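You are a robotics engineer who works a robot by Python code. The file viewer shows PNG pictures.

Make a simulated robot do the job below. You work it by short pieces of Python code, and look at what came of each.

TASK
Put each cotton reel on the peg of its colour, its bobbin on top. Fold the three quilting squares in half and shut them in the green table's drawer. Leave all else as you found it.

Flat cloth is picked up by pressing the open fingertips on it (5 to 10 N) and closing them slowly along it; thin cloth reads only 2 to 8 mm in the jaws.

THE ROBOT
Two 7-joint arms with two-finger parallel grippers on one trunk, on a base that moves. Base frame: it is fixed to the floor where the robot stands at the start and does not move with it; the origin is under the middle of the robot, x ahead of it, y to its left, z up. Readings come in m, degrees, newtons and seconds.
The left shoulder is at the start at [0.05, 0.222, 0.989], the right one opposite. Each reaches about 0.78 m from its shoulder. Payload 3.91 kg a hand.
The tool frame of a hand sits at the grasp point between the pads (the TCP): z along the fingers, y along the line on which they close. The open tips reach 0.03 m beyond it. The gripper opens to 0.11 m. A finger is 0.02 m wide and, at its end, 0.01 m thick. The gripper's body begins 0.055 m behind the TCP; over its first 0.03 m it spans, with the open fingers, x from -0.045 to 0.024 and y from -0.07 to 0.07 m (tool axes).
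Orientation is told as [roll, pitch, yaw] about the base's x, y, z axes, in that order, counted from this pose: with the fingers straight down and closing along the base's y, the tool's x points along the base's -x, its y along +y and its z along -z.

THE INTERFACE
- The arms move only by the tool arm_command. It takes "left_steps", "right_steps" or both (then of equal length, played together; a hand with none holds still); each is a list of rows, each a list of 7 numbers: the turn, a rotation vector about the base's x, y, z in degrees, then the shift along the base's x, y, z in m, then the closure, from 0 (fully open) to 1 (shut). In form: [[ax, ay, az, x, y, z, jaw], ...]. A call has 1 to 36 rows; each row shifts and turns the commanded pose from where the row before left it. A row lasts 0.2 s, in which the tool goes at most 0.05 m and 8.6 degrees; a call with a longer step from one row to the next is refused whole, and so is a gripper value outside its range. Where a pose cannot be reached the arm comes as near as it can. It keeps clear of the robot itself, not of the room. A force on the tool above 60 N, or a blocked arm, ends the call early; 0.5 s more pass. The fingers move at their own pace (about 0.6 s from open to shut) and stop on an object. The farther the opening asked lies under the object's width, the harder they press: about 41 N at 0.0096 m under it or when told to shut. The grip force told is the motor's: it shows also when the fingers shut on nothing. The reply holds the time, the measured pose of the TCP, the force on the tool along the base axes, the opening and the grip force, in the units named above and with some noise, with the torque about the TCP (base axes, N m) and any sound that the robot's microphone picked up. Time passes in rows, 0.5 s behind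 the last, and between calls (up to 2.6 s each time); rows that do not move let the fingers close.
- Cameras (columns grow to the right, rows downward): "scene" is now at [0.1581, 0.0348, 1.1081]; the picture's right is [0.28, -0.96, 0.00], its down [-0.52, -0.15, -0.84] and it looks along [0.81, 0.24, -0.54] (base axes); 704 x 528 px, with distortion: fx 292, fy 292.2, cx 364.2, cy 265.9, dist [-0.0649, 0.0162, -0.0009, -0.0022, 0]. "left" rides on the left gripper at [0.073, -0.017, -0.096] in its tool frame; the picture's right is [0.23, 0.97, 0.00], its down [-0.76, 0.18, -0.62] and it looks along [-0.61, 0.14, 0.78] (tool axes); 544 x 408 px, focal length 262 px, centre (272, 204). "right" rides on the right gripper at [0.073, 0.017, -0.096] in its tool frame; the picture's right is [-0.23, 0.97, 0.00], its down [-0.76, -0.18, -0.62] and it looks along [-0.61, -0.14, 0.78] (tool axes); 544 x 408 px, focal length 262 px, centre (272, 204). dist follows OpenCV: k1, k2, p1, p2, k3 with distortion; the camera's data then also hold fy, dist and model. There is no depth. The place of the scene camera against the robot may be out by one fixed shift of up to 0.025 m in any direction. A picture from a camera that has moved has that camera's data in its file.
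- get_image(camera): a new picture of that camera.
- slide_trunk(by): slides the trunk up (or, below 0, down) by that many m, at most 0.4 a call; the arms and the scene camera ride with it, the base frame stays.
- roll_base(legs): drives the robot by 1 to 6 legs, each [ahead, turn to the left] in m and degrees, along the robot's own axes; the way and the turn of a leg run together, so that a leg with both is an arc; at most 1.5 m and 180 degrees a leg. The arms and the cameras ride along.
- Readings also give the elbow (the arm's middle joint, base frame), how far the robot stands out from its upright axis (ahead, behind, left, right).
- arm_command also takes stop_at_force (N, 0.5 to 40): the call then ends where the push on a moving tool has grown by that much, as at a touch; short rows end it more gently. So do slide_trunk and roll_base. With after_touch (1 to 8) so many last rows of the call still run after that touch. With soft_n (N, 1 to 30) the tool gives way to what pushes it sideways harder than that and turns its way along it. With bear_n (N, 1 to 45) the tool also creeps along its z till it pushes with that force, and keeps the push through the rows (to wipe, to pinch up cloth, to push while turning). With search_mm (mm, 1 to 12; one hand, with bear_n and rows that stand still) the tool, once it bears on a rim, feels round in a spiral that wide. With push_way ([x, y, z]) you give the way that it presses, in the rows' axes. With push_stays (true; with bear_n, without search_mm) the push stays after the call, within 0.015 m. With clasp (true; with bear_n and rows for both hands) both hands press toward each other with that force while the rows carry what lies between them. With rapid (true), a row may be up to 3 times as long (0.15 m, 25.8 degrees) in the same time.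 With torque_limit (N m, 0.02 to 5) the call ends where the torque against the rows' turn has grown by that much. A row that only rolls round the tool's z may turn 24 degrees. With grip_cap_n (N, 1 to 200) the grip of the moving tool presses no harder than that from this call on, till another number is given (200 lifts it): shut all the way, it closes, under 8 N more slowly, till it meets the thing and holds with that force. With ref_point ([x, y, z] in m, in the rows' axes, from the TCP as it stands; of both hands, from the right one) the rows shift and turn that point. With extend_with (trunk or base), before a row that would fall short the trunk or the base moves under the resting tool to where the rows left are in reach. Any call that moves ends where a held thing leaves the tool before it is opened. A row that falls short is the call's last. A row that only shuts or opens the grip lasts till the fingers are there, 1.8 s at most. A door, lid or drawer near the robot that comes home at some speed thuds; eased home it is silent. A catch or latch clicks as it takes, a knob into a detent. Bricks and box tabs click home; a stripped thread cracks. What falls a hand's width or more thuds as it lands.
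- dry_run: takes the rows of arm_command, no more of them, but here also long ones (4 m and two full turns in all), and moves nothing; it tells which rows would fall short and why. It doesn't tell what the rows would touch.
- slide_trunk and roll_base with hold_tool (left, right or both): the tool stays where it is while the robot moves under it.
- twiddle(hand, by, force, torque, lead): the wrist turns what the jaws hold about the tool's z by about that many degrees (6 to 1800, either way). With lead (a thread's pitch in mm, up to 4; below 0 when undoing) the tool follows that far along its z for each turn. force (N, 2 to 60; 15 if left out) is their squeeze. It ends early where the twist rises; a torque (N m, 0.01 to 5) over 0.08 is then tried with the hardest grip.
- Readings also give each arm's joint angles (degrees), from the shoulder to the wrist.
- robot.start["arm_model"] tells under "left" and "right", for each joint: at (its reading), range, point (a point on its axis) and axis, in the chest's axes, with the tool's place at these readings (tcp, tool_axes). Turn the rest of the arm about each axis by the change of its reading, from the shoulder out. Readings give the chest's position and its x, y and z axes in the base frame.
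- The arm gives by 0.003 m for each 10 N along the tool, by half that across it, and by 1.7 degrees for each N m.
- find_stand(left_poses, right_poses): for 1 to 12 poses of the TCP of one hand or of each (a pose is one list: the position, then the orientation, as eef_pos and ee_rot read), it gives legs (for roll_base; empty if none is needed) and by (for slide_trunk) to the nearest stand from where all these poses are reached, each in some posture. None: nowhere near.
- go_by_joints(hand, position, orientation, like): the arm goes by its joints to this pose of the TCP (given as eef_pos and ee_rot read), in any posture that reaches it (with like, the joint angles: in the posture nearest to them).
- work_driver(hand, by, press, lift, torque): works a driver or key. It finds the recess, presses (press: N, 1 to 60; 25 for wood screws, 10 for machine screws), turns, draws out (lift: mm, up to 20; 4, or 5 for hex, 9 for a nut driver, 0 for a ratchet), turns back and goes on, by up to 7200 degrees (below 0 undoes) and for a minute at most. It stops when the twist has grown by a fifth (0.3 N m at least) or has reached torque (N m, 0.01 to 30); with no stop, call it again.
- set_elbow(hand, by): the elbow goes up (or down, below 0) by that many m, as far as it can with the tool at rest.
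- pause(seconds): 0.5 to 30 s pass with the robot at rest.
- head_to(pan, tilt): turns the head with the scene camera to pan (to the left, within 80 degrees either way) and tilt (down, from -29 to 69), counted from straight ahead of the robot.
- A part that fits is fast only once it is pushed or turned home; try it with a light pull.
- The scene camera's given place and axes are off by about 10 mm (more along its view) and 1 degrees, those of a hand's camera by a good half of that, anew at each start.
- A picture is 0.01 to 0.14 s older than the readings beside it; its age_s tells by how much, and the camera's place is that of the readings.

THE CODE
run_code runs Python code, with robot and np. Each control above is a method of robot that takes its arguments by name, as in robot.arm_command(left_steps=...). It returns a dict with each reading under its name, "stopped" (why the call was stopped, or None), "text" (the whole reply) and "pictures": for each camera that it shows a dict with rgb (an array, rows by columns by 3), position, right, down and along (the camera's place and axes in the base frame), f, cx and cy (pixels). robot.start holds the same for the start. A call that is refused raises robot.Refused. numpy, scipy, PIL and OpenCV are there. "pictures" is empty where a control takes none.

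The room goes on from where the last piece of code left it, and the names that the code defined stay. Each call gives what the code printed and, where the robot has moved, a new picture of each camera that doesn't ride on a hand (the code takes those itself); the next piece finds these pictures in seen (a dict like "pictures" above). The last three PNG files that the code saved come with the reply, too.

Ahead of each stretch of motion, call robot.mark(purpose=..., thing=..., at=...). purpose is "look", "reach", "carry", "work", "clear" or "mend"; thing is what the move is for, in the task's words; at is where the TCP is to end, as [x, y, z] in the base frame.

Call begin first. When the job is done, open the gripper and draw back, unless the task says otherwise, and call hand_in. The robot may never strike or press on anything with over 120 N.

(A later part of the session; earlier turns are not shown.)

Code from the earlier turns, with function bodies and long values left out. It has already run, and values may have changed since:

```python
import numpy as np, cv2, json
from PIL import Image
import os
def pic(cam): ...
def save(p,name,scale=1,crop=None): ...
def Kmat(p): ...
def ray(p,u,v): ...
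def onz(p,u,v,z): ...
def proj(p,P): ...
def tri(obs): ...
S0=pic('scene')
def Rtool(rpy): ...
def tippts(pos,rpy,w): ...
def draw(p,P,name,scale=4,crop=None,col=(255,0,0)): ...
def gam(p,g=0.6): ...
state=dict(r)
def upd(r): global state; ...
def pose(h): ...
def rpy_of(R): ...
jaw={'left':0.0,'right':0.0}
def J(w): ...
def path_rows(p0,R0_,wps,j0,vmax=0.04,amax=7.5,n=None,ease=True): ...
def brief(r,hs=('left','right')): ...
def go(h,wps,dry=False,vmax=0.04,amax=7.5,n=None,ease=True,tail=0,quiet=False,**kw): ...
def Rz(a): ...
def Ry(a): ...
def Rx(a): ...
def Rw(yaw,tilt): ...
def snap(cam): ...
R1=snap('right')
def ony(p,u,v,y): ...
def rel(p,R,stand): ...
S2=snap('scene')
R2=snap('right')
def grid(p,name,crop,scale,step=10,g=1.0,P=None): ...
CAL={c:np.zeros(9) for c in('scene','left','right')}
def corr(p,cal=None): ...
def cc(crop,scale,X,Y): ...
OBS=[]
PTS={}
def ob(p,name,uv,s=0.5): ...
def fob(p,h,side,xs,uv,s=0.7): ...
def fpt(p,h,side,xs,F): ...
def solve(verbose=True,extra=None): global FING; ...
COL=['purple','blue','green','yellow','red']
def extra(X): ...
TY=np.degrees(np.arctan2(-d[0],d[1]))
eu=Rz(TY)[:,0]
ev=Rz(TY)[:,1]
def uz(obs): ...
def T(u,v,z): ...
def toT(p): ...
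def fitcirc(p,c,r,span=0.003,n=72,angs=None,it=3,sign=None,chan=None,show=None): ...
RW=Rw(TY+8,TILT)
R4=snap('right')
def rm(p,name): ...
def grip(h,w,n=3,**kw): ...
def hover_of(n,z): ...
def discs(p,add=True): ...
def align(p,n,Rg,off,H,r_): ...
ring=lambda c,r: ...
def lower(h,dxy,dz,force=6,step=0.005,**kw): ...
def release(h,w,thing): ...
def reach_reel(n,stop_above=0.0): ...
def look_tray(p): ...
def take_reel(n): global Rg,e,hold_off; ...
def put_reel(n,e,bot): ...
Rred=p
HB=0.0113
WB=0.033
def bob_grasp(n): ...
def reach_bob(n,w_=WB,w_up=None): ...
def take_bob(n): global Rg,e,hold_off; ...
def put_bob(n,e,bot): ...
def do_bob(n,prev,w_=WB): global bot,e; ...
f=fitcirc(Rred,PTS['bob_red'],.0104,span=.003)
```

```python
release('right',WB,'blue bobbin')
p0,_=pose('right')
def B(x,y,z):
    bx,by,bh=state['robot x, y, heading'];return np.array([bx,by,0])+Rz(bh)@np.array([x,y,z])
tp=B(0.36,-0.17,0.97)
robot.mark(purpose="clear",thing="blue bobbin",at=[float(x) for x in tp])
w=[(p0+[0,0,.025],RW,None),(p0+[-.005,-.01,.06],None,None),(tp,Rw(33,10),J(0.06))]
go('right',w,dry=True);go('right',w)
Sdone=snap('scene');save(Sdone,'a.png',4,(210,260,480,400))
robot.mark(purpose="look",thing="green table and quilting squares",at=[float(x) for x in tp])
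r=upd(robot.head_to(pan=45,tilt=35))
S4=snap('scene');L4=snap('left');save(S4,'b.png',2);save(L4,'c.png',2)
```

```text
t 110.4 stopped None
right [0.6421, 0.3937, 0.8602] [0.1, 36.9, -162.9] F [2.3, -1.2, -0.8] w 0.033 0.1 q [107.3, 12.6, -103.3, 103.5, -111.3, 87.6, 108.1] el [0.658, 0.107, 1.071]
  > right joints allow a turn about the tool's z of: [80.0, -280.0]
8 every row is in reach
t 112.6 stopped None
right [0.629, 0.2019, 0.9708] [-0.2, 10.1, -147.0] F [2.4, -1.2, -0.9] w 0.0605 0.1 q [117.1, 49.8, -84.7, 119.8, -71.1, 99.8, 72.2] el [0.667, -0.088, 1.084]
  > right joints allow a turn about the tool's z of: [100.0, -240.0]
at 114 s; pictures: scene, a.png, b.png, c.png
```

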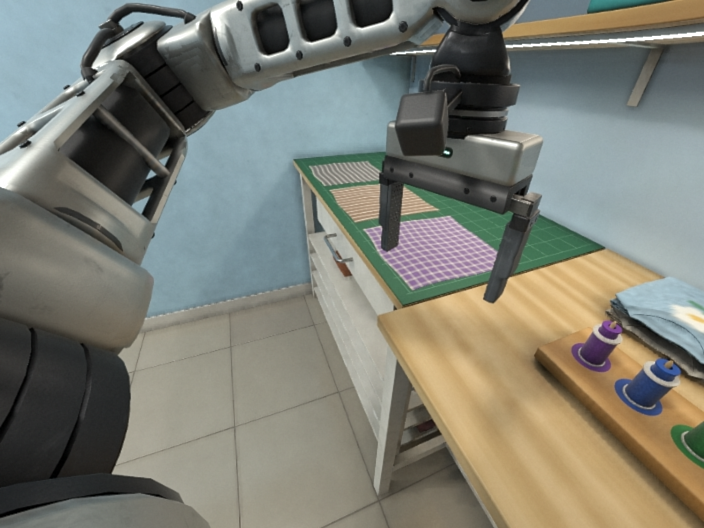

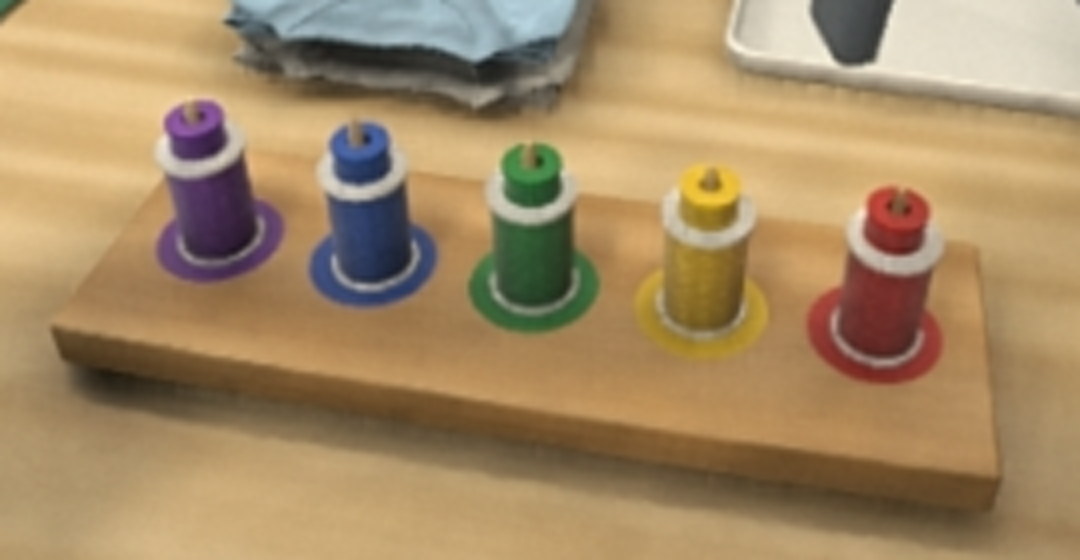

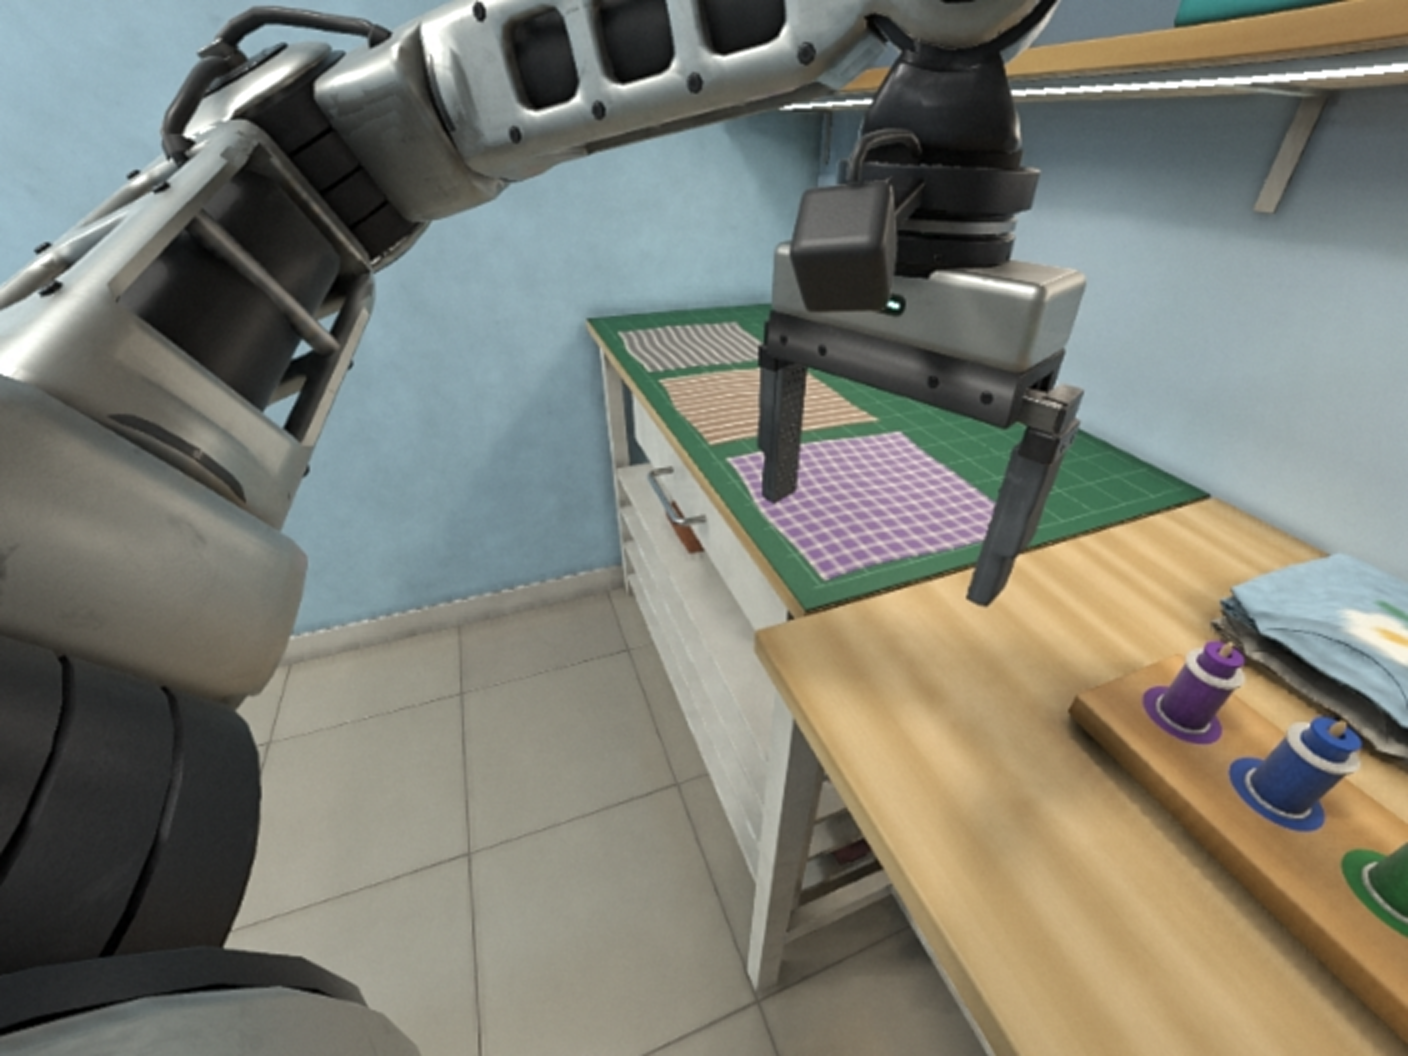

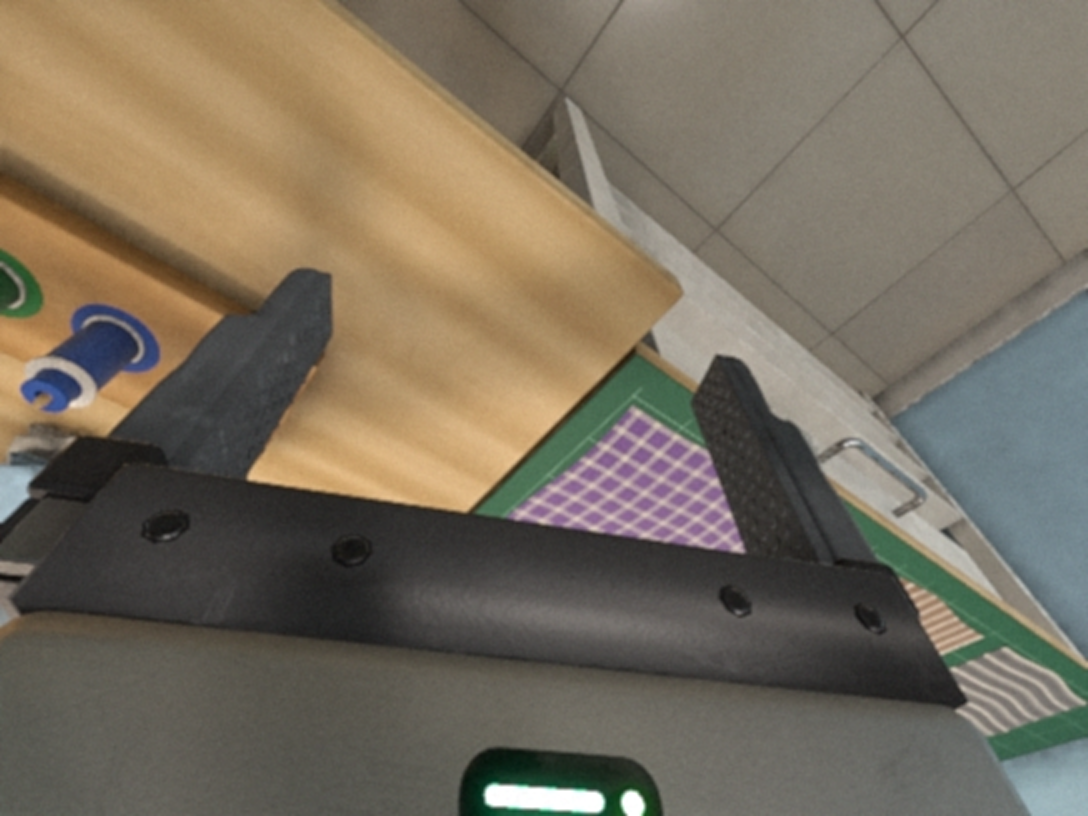

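```python
def ortho(p,u0,u1,v0,v1,z,res=0.001,name=None,step=0.05,P=None,g=1.0):
    "top view in table axes: up = +u (away), left = +v"
    q=corr(p) if p.get('cam') else p
    us=np.arange(u1,u0,-res);vs=np.arange(v1,v0,-res);U,V=np.meshgrid(us,vs,indexing='ij')
    X=U[...,None]*eu+V[...,None]*ev+np.array([0,0,z])
    R=np.array([q['right'],q['down'],q['along']]);c=(X-q['position'])@R.T
    x=c[...,0]/c[...,2];y=c[...,1]/c[...,2];r2=x*x+y*y
    if q.get('dist') is not None:
        k1,k2,p1,p2,k3=q['dist'];f=1+k1*r2+k2*r2**2+k3*r2**3
        x,y=x*f+2*p1*x*y+p2*(r2+2*x*x),y*f+p1*(r2+2*y*y)+2*p2*x*y
    mx=(q['f']*x+q['cx']).astype(np.float32);my=(q.get('fy',q['f'])*y+q['cy']).astype(np.float32);mx[c[...,2]<=0.01]=-10
    im=cv2.remap(gam(p,g)['rgb'] if g!=1 else p['rgb'],mx,my,cv2.INTER_CUBIC)
    raw=im.copy()
    if name:
        for u in np.arange(np.ceil(u0/step)*step,u1,step):
            Y=int(round((u1-u)/res));cv2.line(im,(0,Y),(10,Y),(255,255,0),1);cv2.putText(im,'%.2f'%u,(12,Y+4),0,.4,(255,255,0),1)
        for v in np.arange(np.ceil(v0/step)*step,v1,step):
            Xp=int(round((v1-v)/res));cv2.line(im,(Xp,0),(Xp,10),(255,255,0),1);cv2.putText(im,'%.2f'%v,(Xp-14,22),0,.4,(255,255,0),1)
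        if P is not None:
            for a in P: cv2.circle(im,(int(round((v1-a[1])/res)),int(round((u1-a[0])/res))),3,(255,0,0),-1)
        Image.fromarray(im).save(name)
    return raw
ortho(S4,0.45,1.12,0.5,1.8,0.762,name='a.png');ortho(S0,0.45,1.12,0.5,1.8,0.762,name='b.png')
q=corr(S4)
print('wall base',toT(onz(q,150,330,0)),toT(onz(q,305,292,0)))
print('green corners',toT(onz(q,402.5,304.5,.762)),toT(onz(q,293,159.5,.762)))
print('handle near post',[toT(x) if i==0 else x for i,x in enumerate(tri([(q,352,259.5),(corr(L4),410.5,229)]))])
print('handle far post',[toT(x) if i==0 else x for i,x in enumerate(tri([(q,336,234.5),(corr(L4),448,257)]))])
print('bar near',[toT(x) if i==0 else x for i,x in enumerate(tri([(q,337,260),(corr(L4),425,220.5)]))])
print('bar far',[toT(x) if i==0 else x for i,x in enumerate(tri([(q,326,237.5),(corr(L4),461,246)]))])
print('green corner z',[toT(x) if i==0 else x for i,x in enumerate(tri([(q,402.5,304.5),(corr(L4),318,176.5),(corr(S0),106,289),(corr(S2),53,405)]))])
print('robot',toT(np.r_[state['robot x, y, heading'][:2],0]),state['stands out'])
grid(S4,'c.png',(270,140,450,420),4,step=20)
```

```text
wall base [-0.2796  1.5512  0.    ] [0.5186 1.5708 0.    ]
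green corners [0.5288 0.5483 0.762 ] [0.53   1.5194 0.762 ]
handle near post [array([0.5566, 0.8714, 0.6473]), [0.00030639517977814305, 0.0003063951797782676]]
handle far post [array([0.5549, 1.0106, 0.6551]), [0.0002435370507471636, 0.00024353705074695598]]
bar near [array([0.5205, 0.8807, 0.6458]), [0.0044530916094651, 0.004453091609464936]]
bar far [array([0.5127, 0.9716, 0.673 ]), [0.00021697999504463519, 0.00021697999504457268]]
green corner z [array([0.5369, 0.5583, 0.7567]), [0.004670158773496977, 0.00115205032256859, 0.0014810969984471022, 0.0021501112393280883]]
robot [0.2558 0.1092 0.    ] [0.44, 0.29, 0.51, 0.5]
at 114 s; pictures: a.png, b.png, c.png
```

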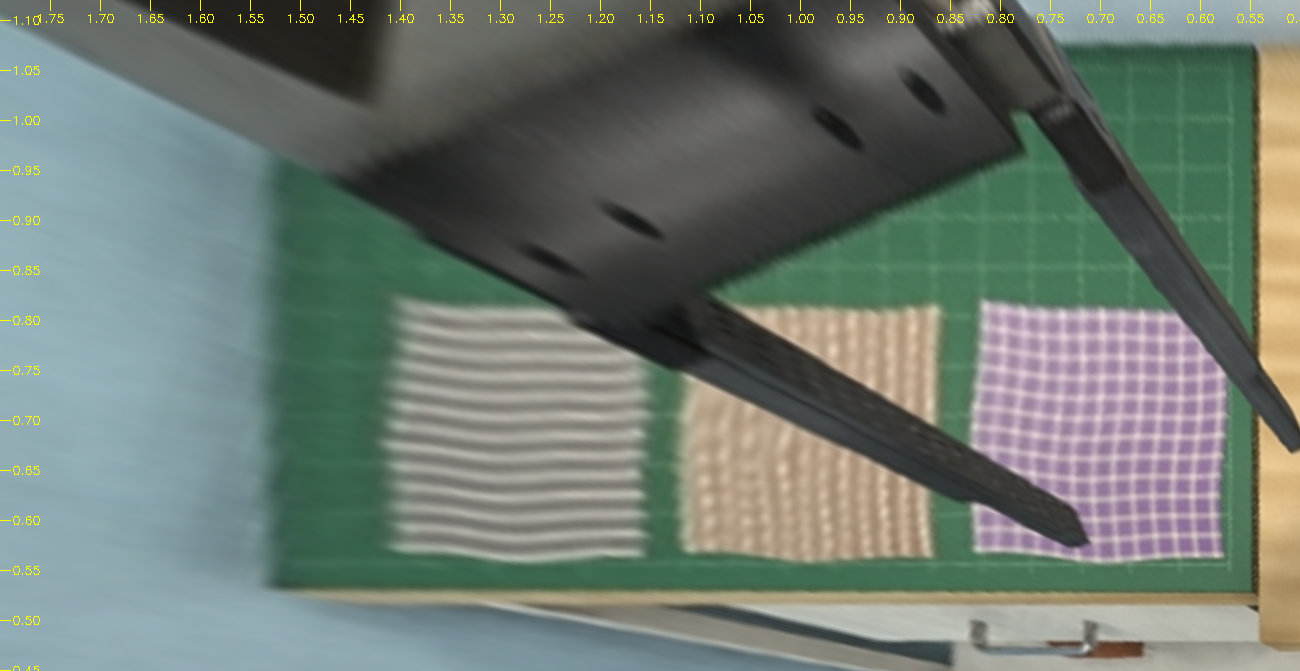

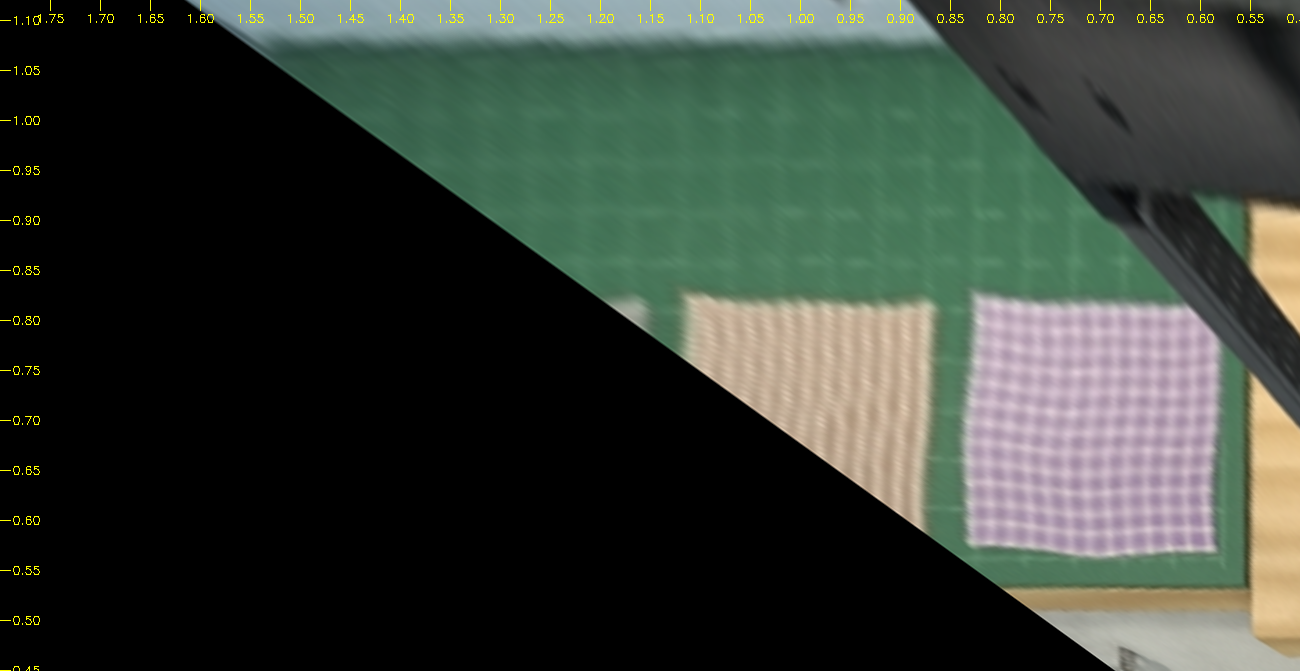

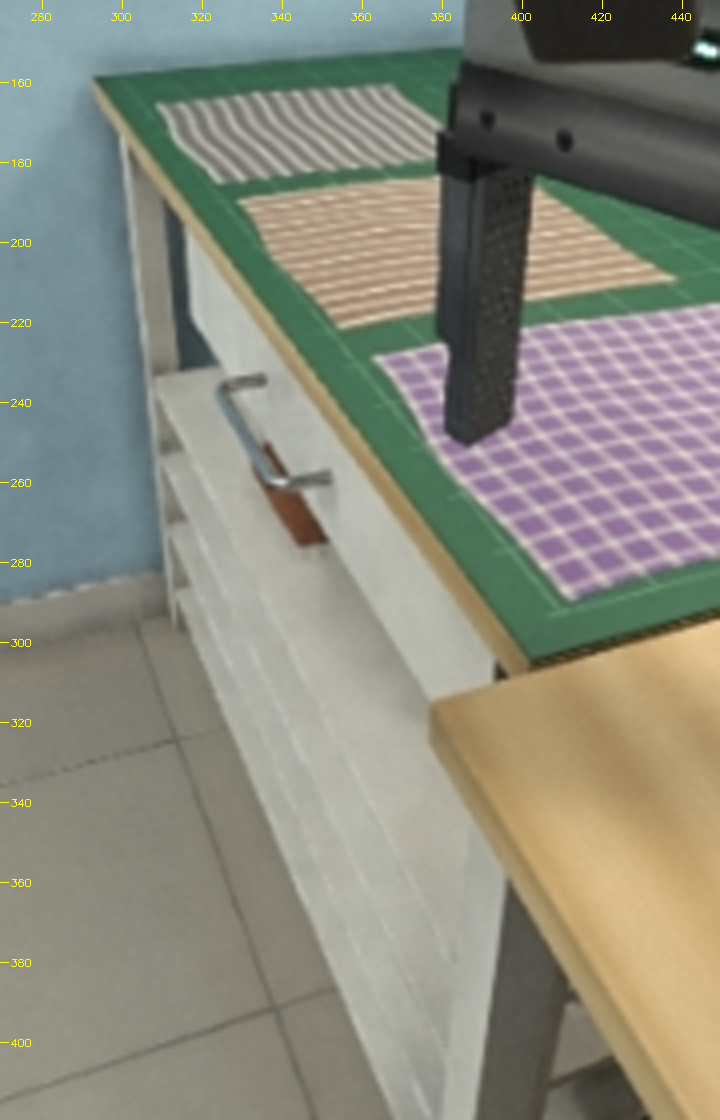

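```python
Rn=snap('right')
ims=[ortho(p,-1.6,0.7,-0.4,1.8,0.0,res=0.004,step=0.2,name='t.png') is None or np.array(Image.open('t.png')) for p in (R1,R2,S4,Rn)]
Image.fromarray(np.vstack([np.hstack(ims[:2]),np.hstack(ims[2:])])).save('a.png');os.remove('t.png')
save(Rn,'b.png',2)
print(toT(onz(corr(R2),18,262,0)),toT(onz(corr(R2),41,301,0)))
```

```text
[-0.8892  1.482   0.    ] [-1.3561  1.4946  0.    ]
at 114 s; pictures: a.png, b.png
```

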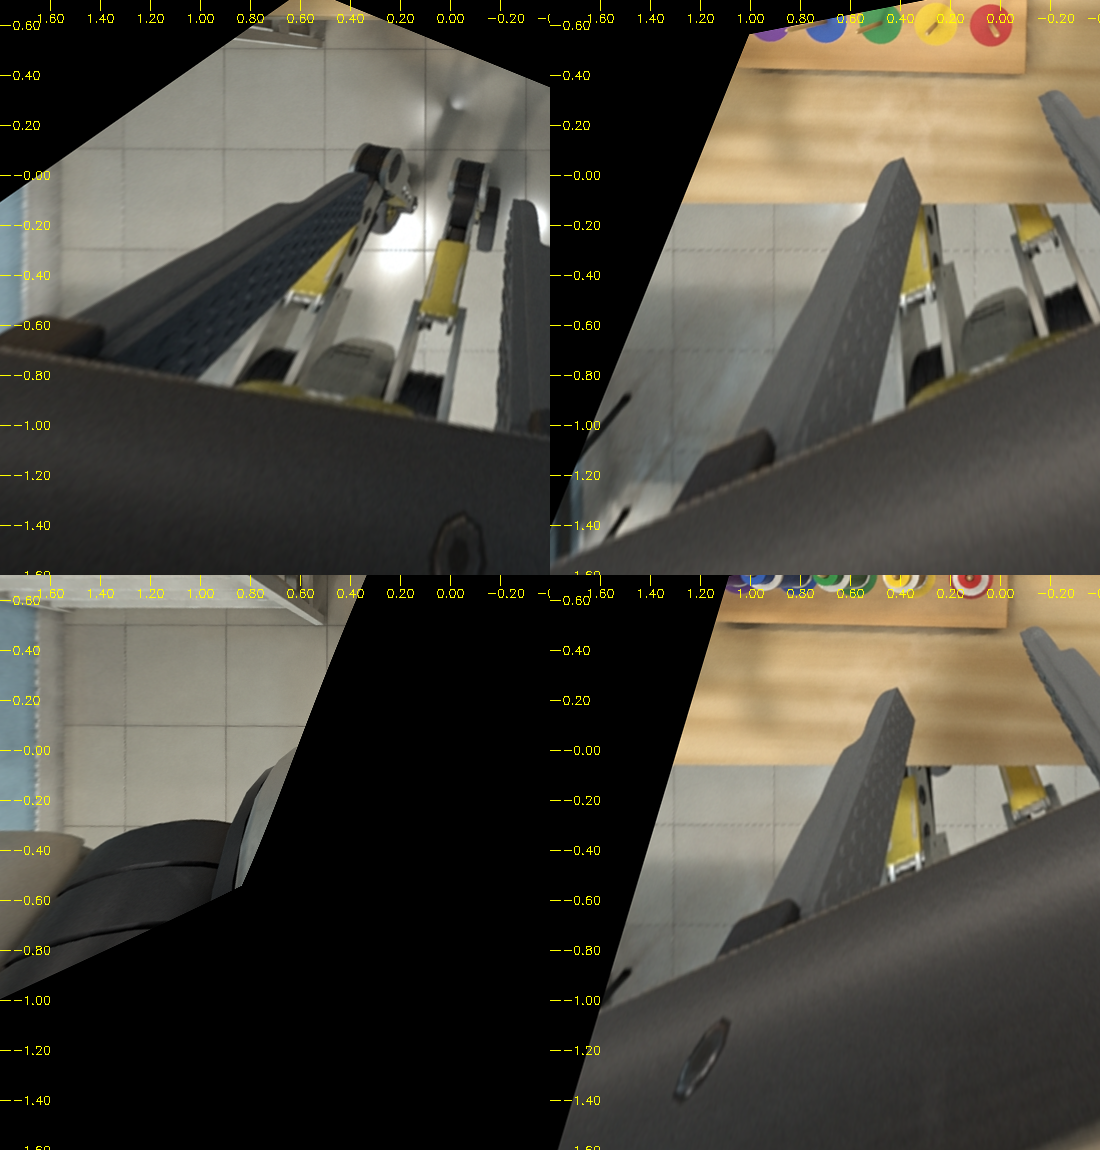

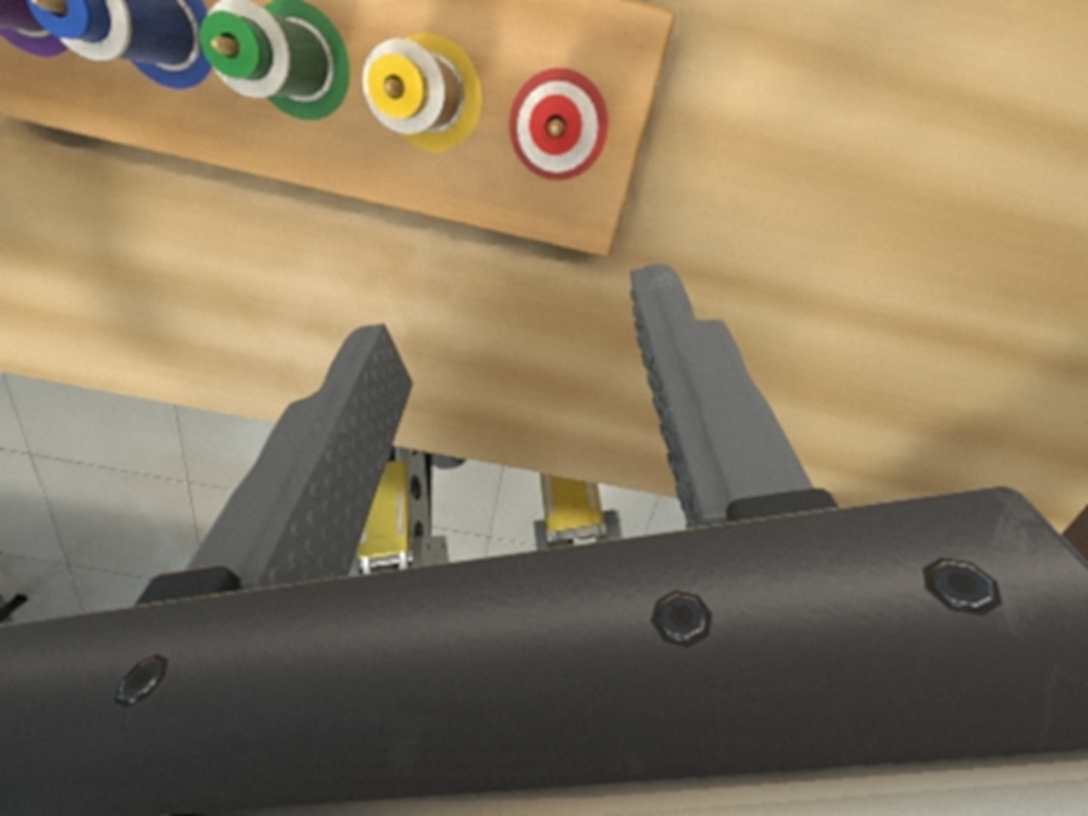

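```python
def robT():
    x,y,h=state['robot x, y, heading'];c=np.array(state['chest position']);ax=np.array(state['chest axes'])[0]
    p=toT(np.array([c[0],c[1],0]));return np.array([p[0],p[1],np.degrees(np.arctan2(ax[1],ax[0]))-TY])
def sim(s,legs):
    u,v,h=s;out=[]
    for d,a in legs:
        for k in range(50):
            h+=a/100;u+=d/50*np.cos(np.radians(h));v+=d/50*np.sin(np.radians(h));h+=a/100
        out.append((round(u,3),round(v,3),round(h,1)))
    return out
s=robT();print(s)
l1=[-0.2,25];s1=sim(s,[l1])[-1];tgt=np.array([-0.10,0.95]);d=tgt-s1[:2];hd=np.degrees(np.arctan2(d[1],d[0]))
legs=[l1,[0,float(hd-s1[2])],[float(np.linalg.norm(d)),0],[0,float(-hd)]]
print(legs,sim(s,legs))
robot.mark(purpose="reach",thing="green table's drawer",at=[float(x) for x in T(0.26,0.78,0.97)])
r=upd(robot.roll_base(legs=legs));brief(r);print(robT(),r['stands out'])
r=upd(robot.head_to(pan=0,tilt=38))
S5=snap('scene');L5=snap('left');R5b=snap('right');save(S5,'a.png',2);save(L5,'b.png',2)
```

```text
[ 0.2544  0.1117 23.7582]
[[-0.2, 25], [0, 52.671198818000775], [0.9754855201385616, 0], [0, -101.47119881800077]] [(np.float64(0.094), np.float64(-0.006), np.float64(48.8)), (np.float64(0.094), np.float64(-0.006), np.float64(101.4)), (np.float64(-0.099), np.float64(0.951), np.float64(101.4)), (np.float64(-0.099), np.float64(0.951), np.float64(-0.0))]
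t 127.4 stopped None
left [0.0394, 1.1767, 0.9523] [0.0, 0.0, 9.7] F [-0.3, 1.6, 0.2] w 0.1101 0.0 q [118.5, 54.4, -91.3, 117.9, 115.3, -101.3, 65.9] el [-0.132, 1.4, 1.077]
right [0.1152, 0.8075, 0.9706] [-0.1, 10.0, -170.3] F [1.8, -1.2, -0.1] w 0.0605 0.1 q [117.0, 49.6, -84.7, 119.5, -71.1, 100.0, 72.1] el [0.035, 0.527, 1.083]
[-0.1192  0.9485  0.4602] [0.44, 0.29, 0.51, 0.5]
at 129 s; pictures: scene, a.png, b.png
```

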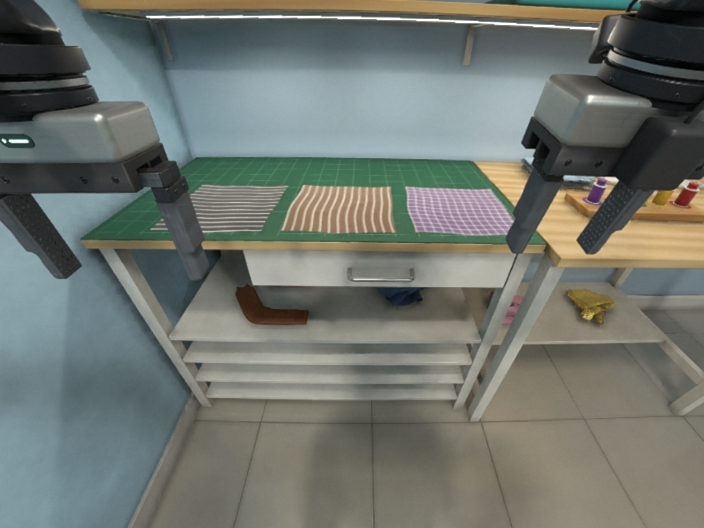

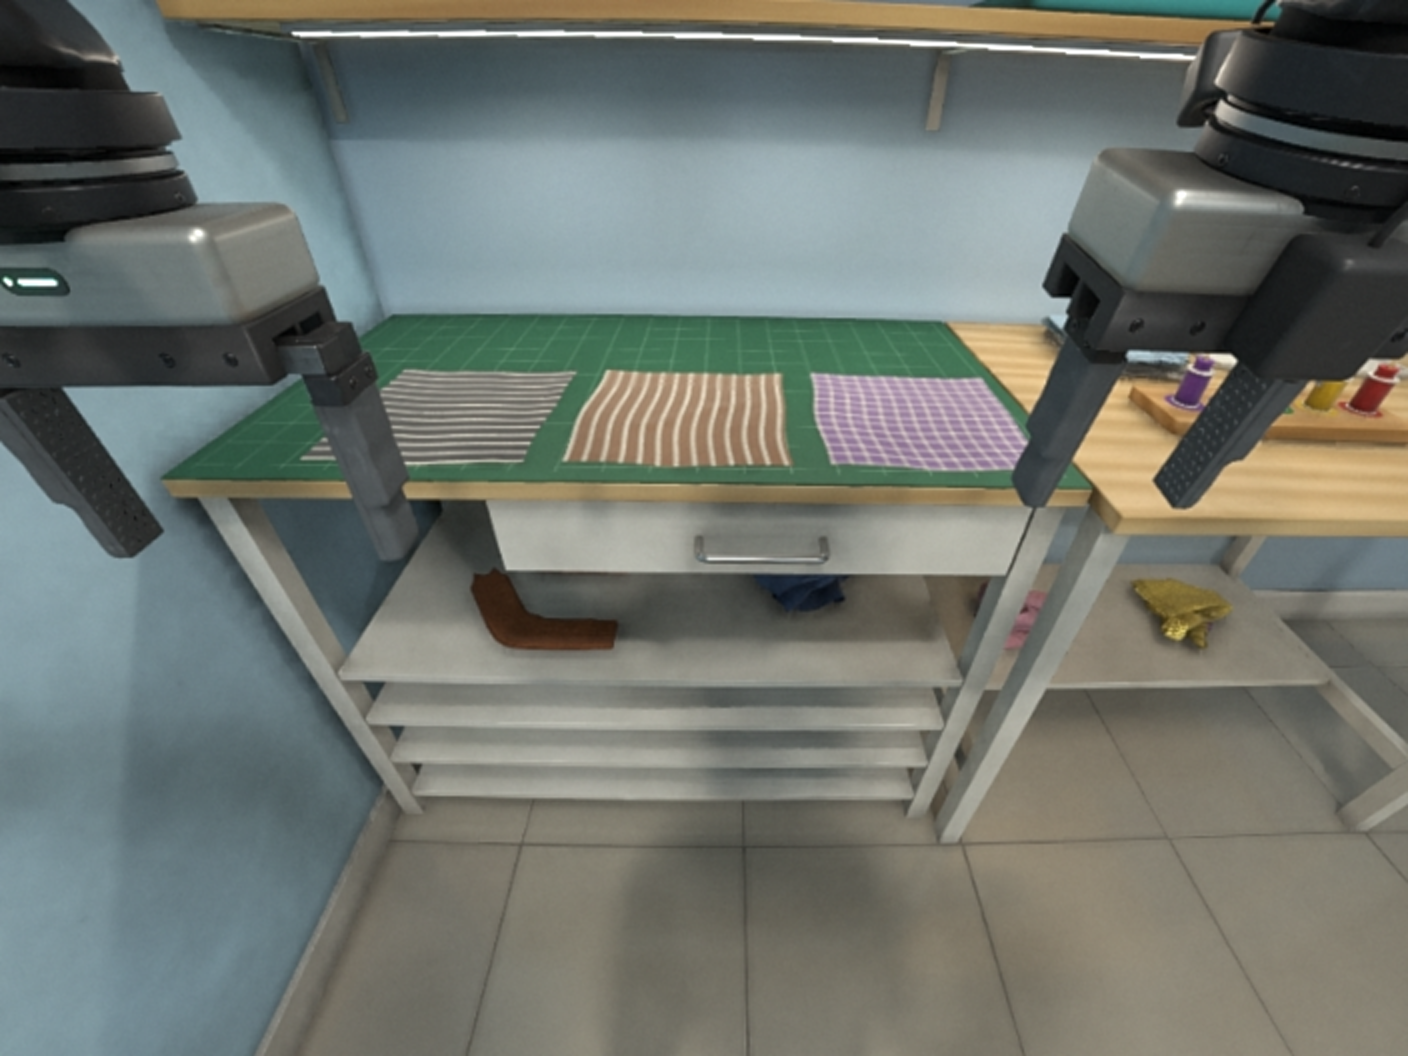

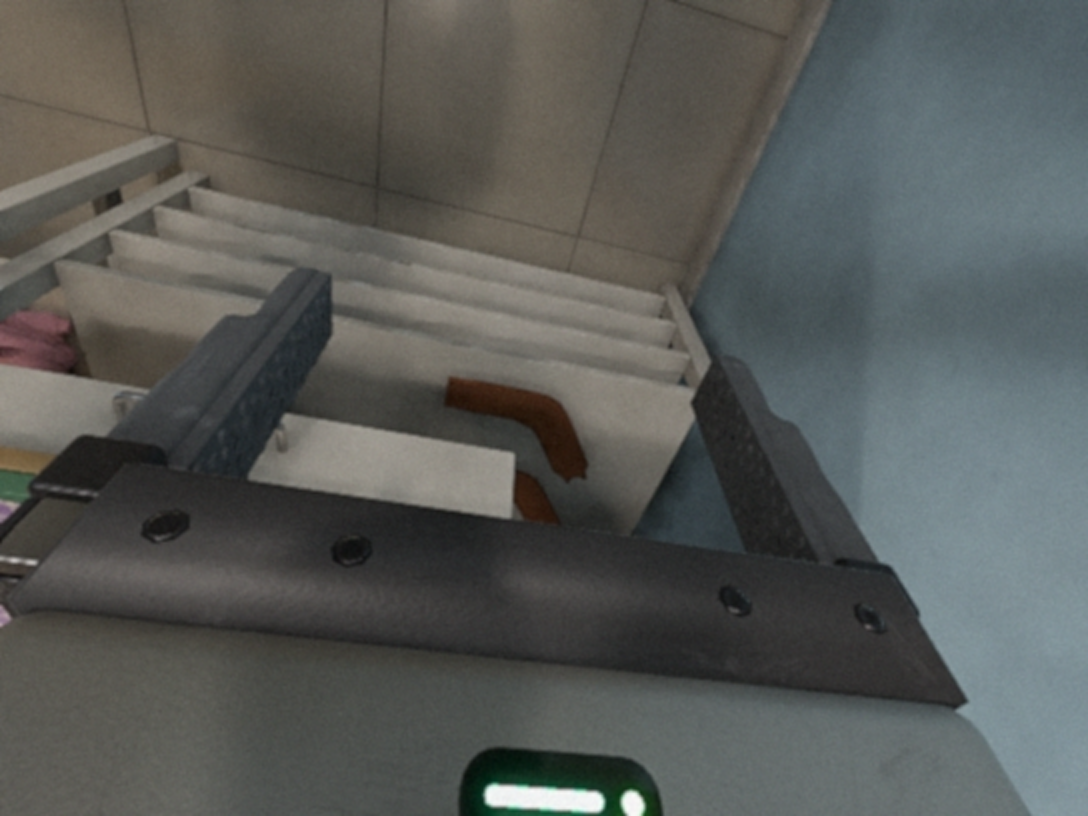

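```python
grid(S5,'a.png',(230,225,450,305),6,step=10)
grid(S4,'b.png',(305,205,405,320),8,step=10)
ortho(S5,0.48,0.92,0.5,1.6,0.762,name='c.png')
```

```text
at 129 s; pictures: a.png, b.png, c.png
```

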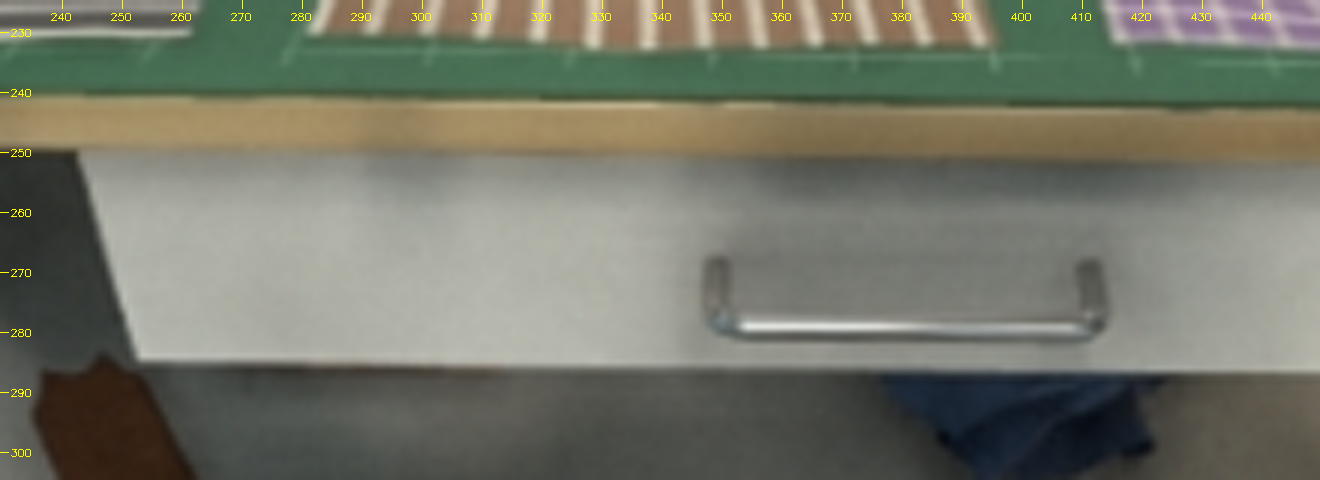

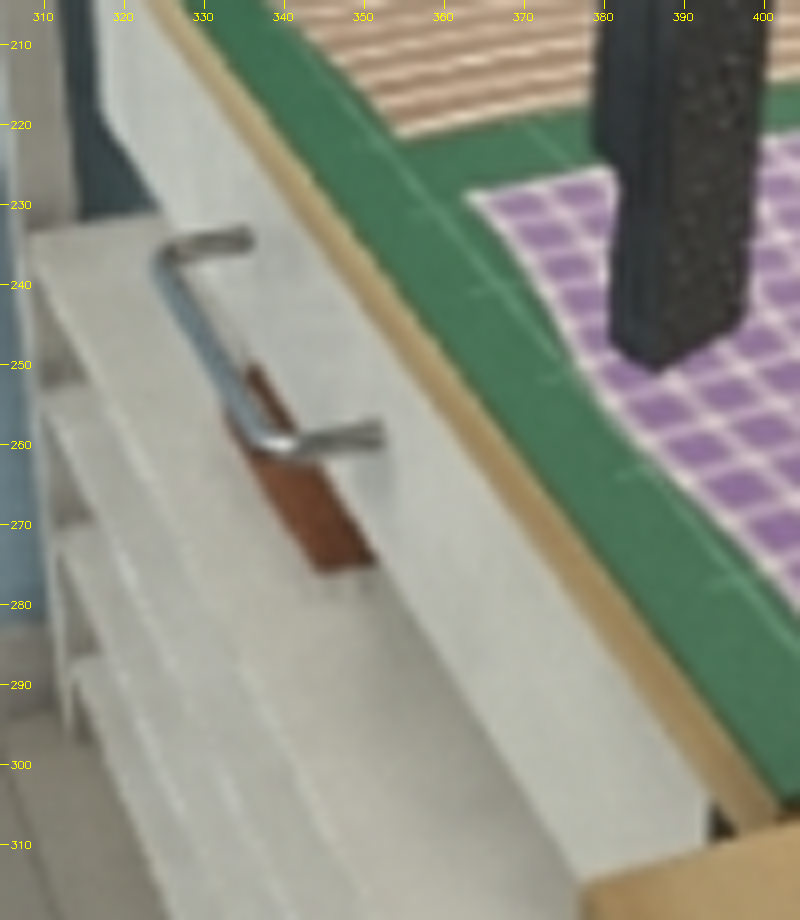

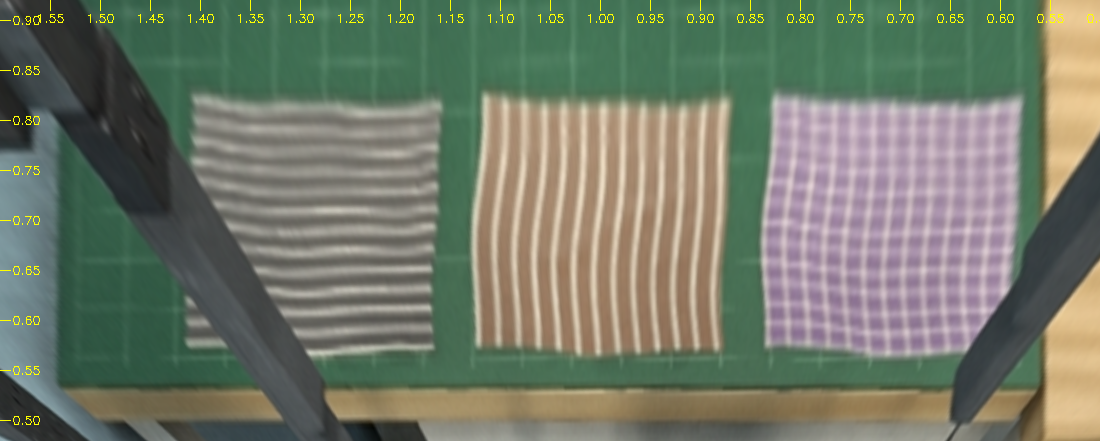

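```python
c5=(230,225);c4=(305,205)
ob(S5,'postL',cc(c5,6,717,266));ob(S5,'postR',cc(c5,6,1089,269));ob(S5,'barL',cc(c5,6,720,328),.8);ob(S5,'barR',cc(c5,6,1097,330),.8);ob(S5,'drBL',cc(c5,6,137,361))
ob(S4,'postL',cc(c4,8,246,239));ob(S4,'postR',cc(c4,8,376,436));ob(S4,'barL',cc(c4,8,156,250),1);ob(S4,'barR',cc(c4,8,266,450),1);ob(S4,'drBL',cc(c4,8,101,118))
ob(L4,'postR',(410.5,229),1);ob(L4,'postL',(448.5,257),1);ob(L5,'drBL',(257,226),.8);ob(L5,'postL',(140.5,224),1)
ob(S5,'beigeNR',cc(c5,6,996,46));ob(S4,'beigeNR',cc(c4,8,397,141))
ob(S5,'purpNL',cc(c5,6,1112,43));ob(S4,'purpNL',cc(c4,8,462,194));ob(S0,'purpNL',cc((0,170),4,42,388),.7)
ob(S5,'beigeNL',cc(c5,6,308,35));ob(S4,'beigeNL',cc((270,140),4,236,200))
ob(S5,'greyNR',cc(c5,6,192,36));ob(S4,'greyNR',cc((270,140),4,218,184))
ob(S5,'gtNL',(81,238.5),.7);ob(S4,'gtNL',cc((270,140),4,93,77),.7)
ob(S4,'purpNR',cc((270,140),4,568,601));ob(S0,'purpNR',cc((0,170),4,434,430),.7);ob(L4,'purpNR',(316,202.5),.8)
ob(S4,'tabL',cc((270,140),4,431,704),.8);ob(L4,'tabL',(341.5,146.5),1);ob(S5,'tabL',(560,258),1)
def extra2(X):
    r=extra(X)
    r+=[(X[k][2]-X['purpNL'][2])/.001 for k in('beigeNR','beigeNL','greyNR','purpNR')]
    r+=[(X['postL'][2]-X['postR'][2])/.0005,(X['barL'][2]-X['postR'][2])/.0005,(X['barR'][2]-X['postR'][2])/.0005]
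    return r
OBS[:]=[o for o in OBS if not(o[1].startswith('bob_') or o[1].startswith('reel_')) or o[0] in () or o[0]['state']['t']<17]
for n in COL:
    for k in('bob_','reel_'): PTS.pop(k+n,None)
import io,contextlib
solve(verbose=False,extra=extra2)
for c in CAL: print(c,CAL[c][:3]*1e3,np.degrees(CAL[c][3:6]),CAL[c][6:]*1e3)
for k in('postL','postR','barL','barR','drBL','beigeNR','beigeNL','purpNL','purpNR','greyNR','gtNL','tabL','tabR','base_red'):
    print(k,toT(PTS[k]),[ (proj(corr(p),PTS[k])[0]-uv).round(1).tolist() for p,m,uv,s in OBS if m==k][:5])
```

```text
scene [-2.657   9.2711 -1.764 ] [ 0.3782  1.2969 -0.3596] [-0.4708  2.911  -3.4299]
left [ 4.2827  1.2548 -9.7619] [ 0.304   0.2712 -0.1305] [-0. -0. -0.]
right [ 8.2451  0.5354 10.6796] [-0.0744 -0.067  -0.1775] [0. 0. 0.]
postL [0.5463 0.9769 0.6778] [[0.4, 0.6], [0.3, -0.7], [-0.1, 0.5], [0.8, -0.2]]
postR [0.5461 0.8369 0.6777] [[0.4, 0.8], [0.3, -1.2], [0.0, 0.7]]
barL [0.5118 0.9757 0.6778] [[-0.1, 0.2], [0.4, 0.0]]
barR [0.5108 0.8394 0.6778] [[0.1, 0.8], [0.8, -0.8]]
drBL [0.5473 1.2065 0.6256] [[0.3, 0.7], [0.3, -1.0], [0.3, 0.4]]
beigeNR [0.5691 0.8775 0.7603] [[0.1, 1.0], [0.4, -1.0]]
beigeNL [0.5734 1.1242 0.7604] [[0.0, 0.4], [0.3, -0.3]]
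purpNL [0.5759 0.8343 0.7602] [[0.3, 0.2], [1.0, -0.8], [-0.7, 0.5]]
purpNR [0.5691 0.5832 0.7599] [[0.3, -1.1], [-0.6, 1.1], [-1.0, -0.9]]
greyNR [0.5706 1.1653 0.7607] [[-0.0, 0.6], [0.4, -0.3]]
gtNL [0.5361 1.5421 0.7603] [[0.0, 0.1], [0.1, -0.3]]
tabL [0.4858 0.5487 0.7596] [[-1.0, -0.2], [0.7, -0.4], [0.5, -2.5], [-0.6, -1.3], [2.3, 0.2]]
tabR [ 0.4859 -0.3118  0.76  ] [[0.1, 0.1], [-1.6, 1.6], [0.0, -1.8], [-0.7, 0.8]]
base_red [0.7027 0.1018 0.7831] [[0.0, 0.6], [0.2, 0.1], [0.2, -0.1], [-0.1, -0.0], [0.1, 0.0]]
at 129 s; pictures: none, as the robot has not moved
```

```python
def RT(yaw=-90,fw=0,side=0,rot=0):
    "table axes: tool yaw, fingers lean forward (+u) by fw, and to the left (+v) by side"
    return Rz(TY+rot)@Ry(-fw)@Rx(side)@Rtool([0,0,yaw])
RH=RT(-90,72);print(RH)
bar=(PTS['barL']+PTS['barR'])/2;zt=RH[:,2]
gH=bar-zt*0.016
pre=gH-zt*0.07
p0,_=pose('right')
wH=[((p0+pre)/2+[0,0,.03],RT(-125,40),J(0.045)),(pre,RH,J(0.04))]
rows=path_rows(*pose('right'),wH,jaw['right'])
print(len(rows),robot.dry_run(right_steps=rows+[[0,0,0,*map(float,gH-pre),.6],[0,0,0,*map(float,-eu*.2),1],[0,0,0,*map(float,-eu*.05),1],[0,0,0,*map(float,-eu*.03),1],[0,0,0,*map(float,-zt*.03),1]])['text'])
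```

```text
[[-0.16    0.305   0.9388]
 [ 0.9871  0.0494  0.1521]
 [-0.      0.9511 -0.309 ]]
16 right hand would fall short: row 17, 18, 20, 21 (row 17: joint 3, 5 at its end (1 is at the shoulder); short by 0.035 m and 1.0 degrees; the last pose is in reach with the trunk moved by -0.1 m; with extend_with the robot looks for a place from which the rows are in reach)
at 129 s; pictures: scene
```

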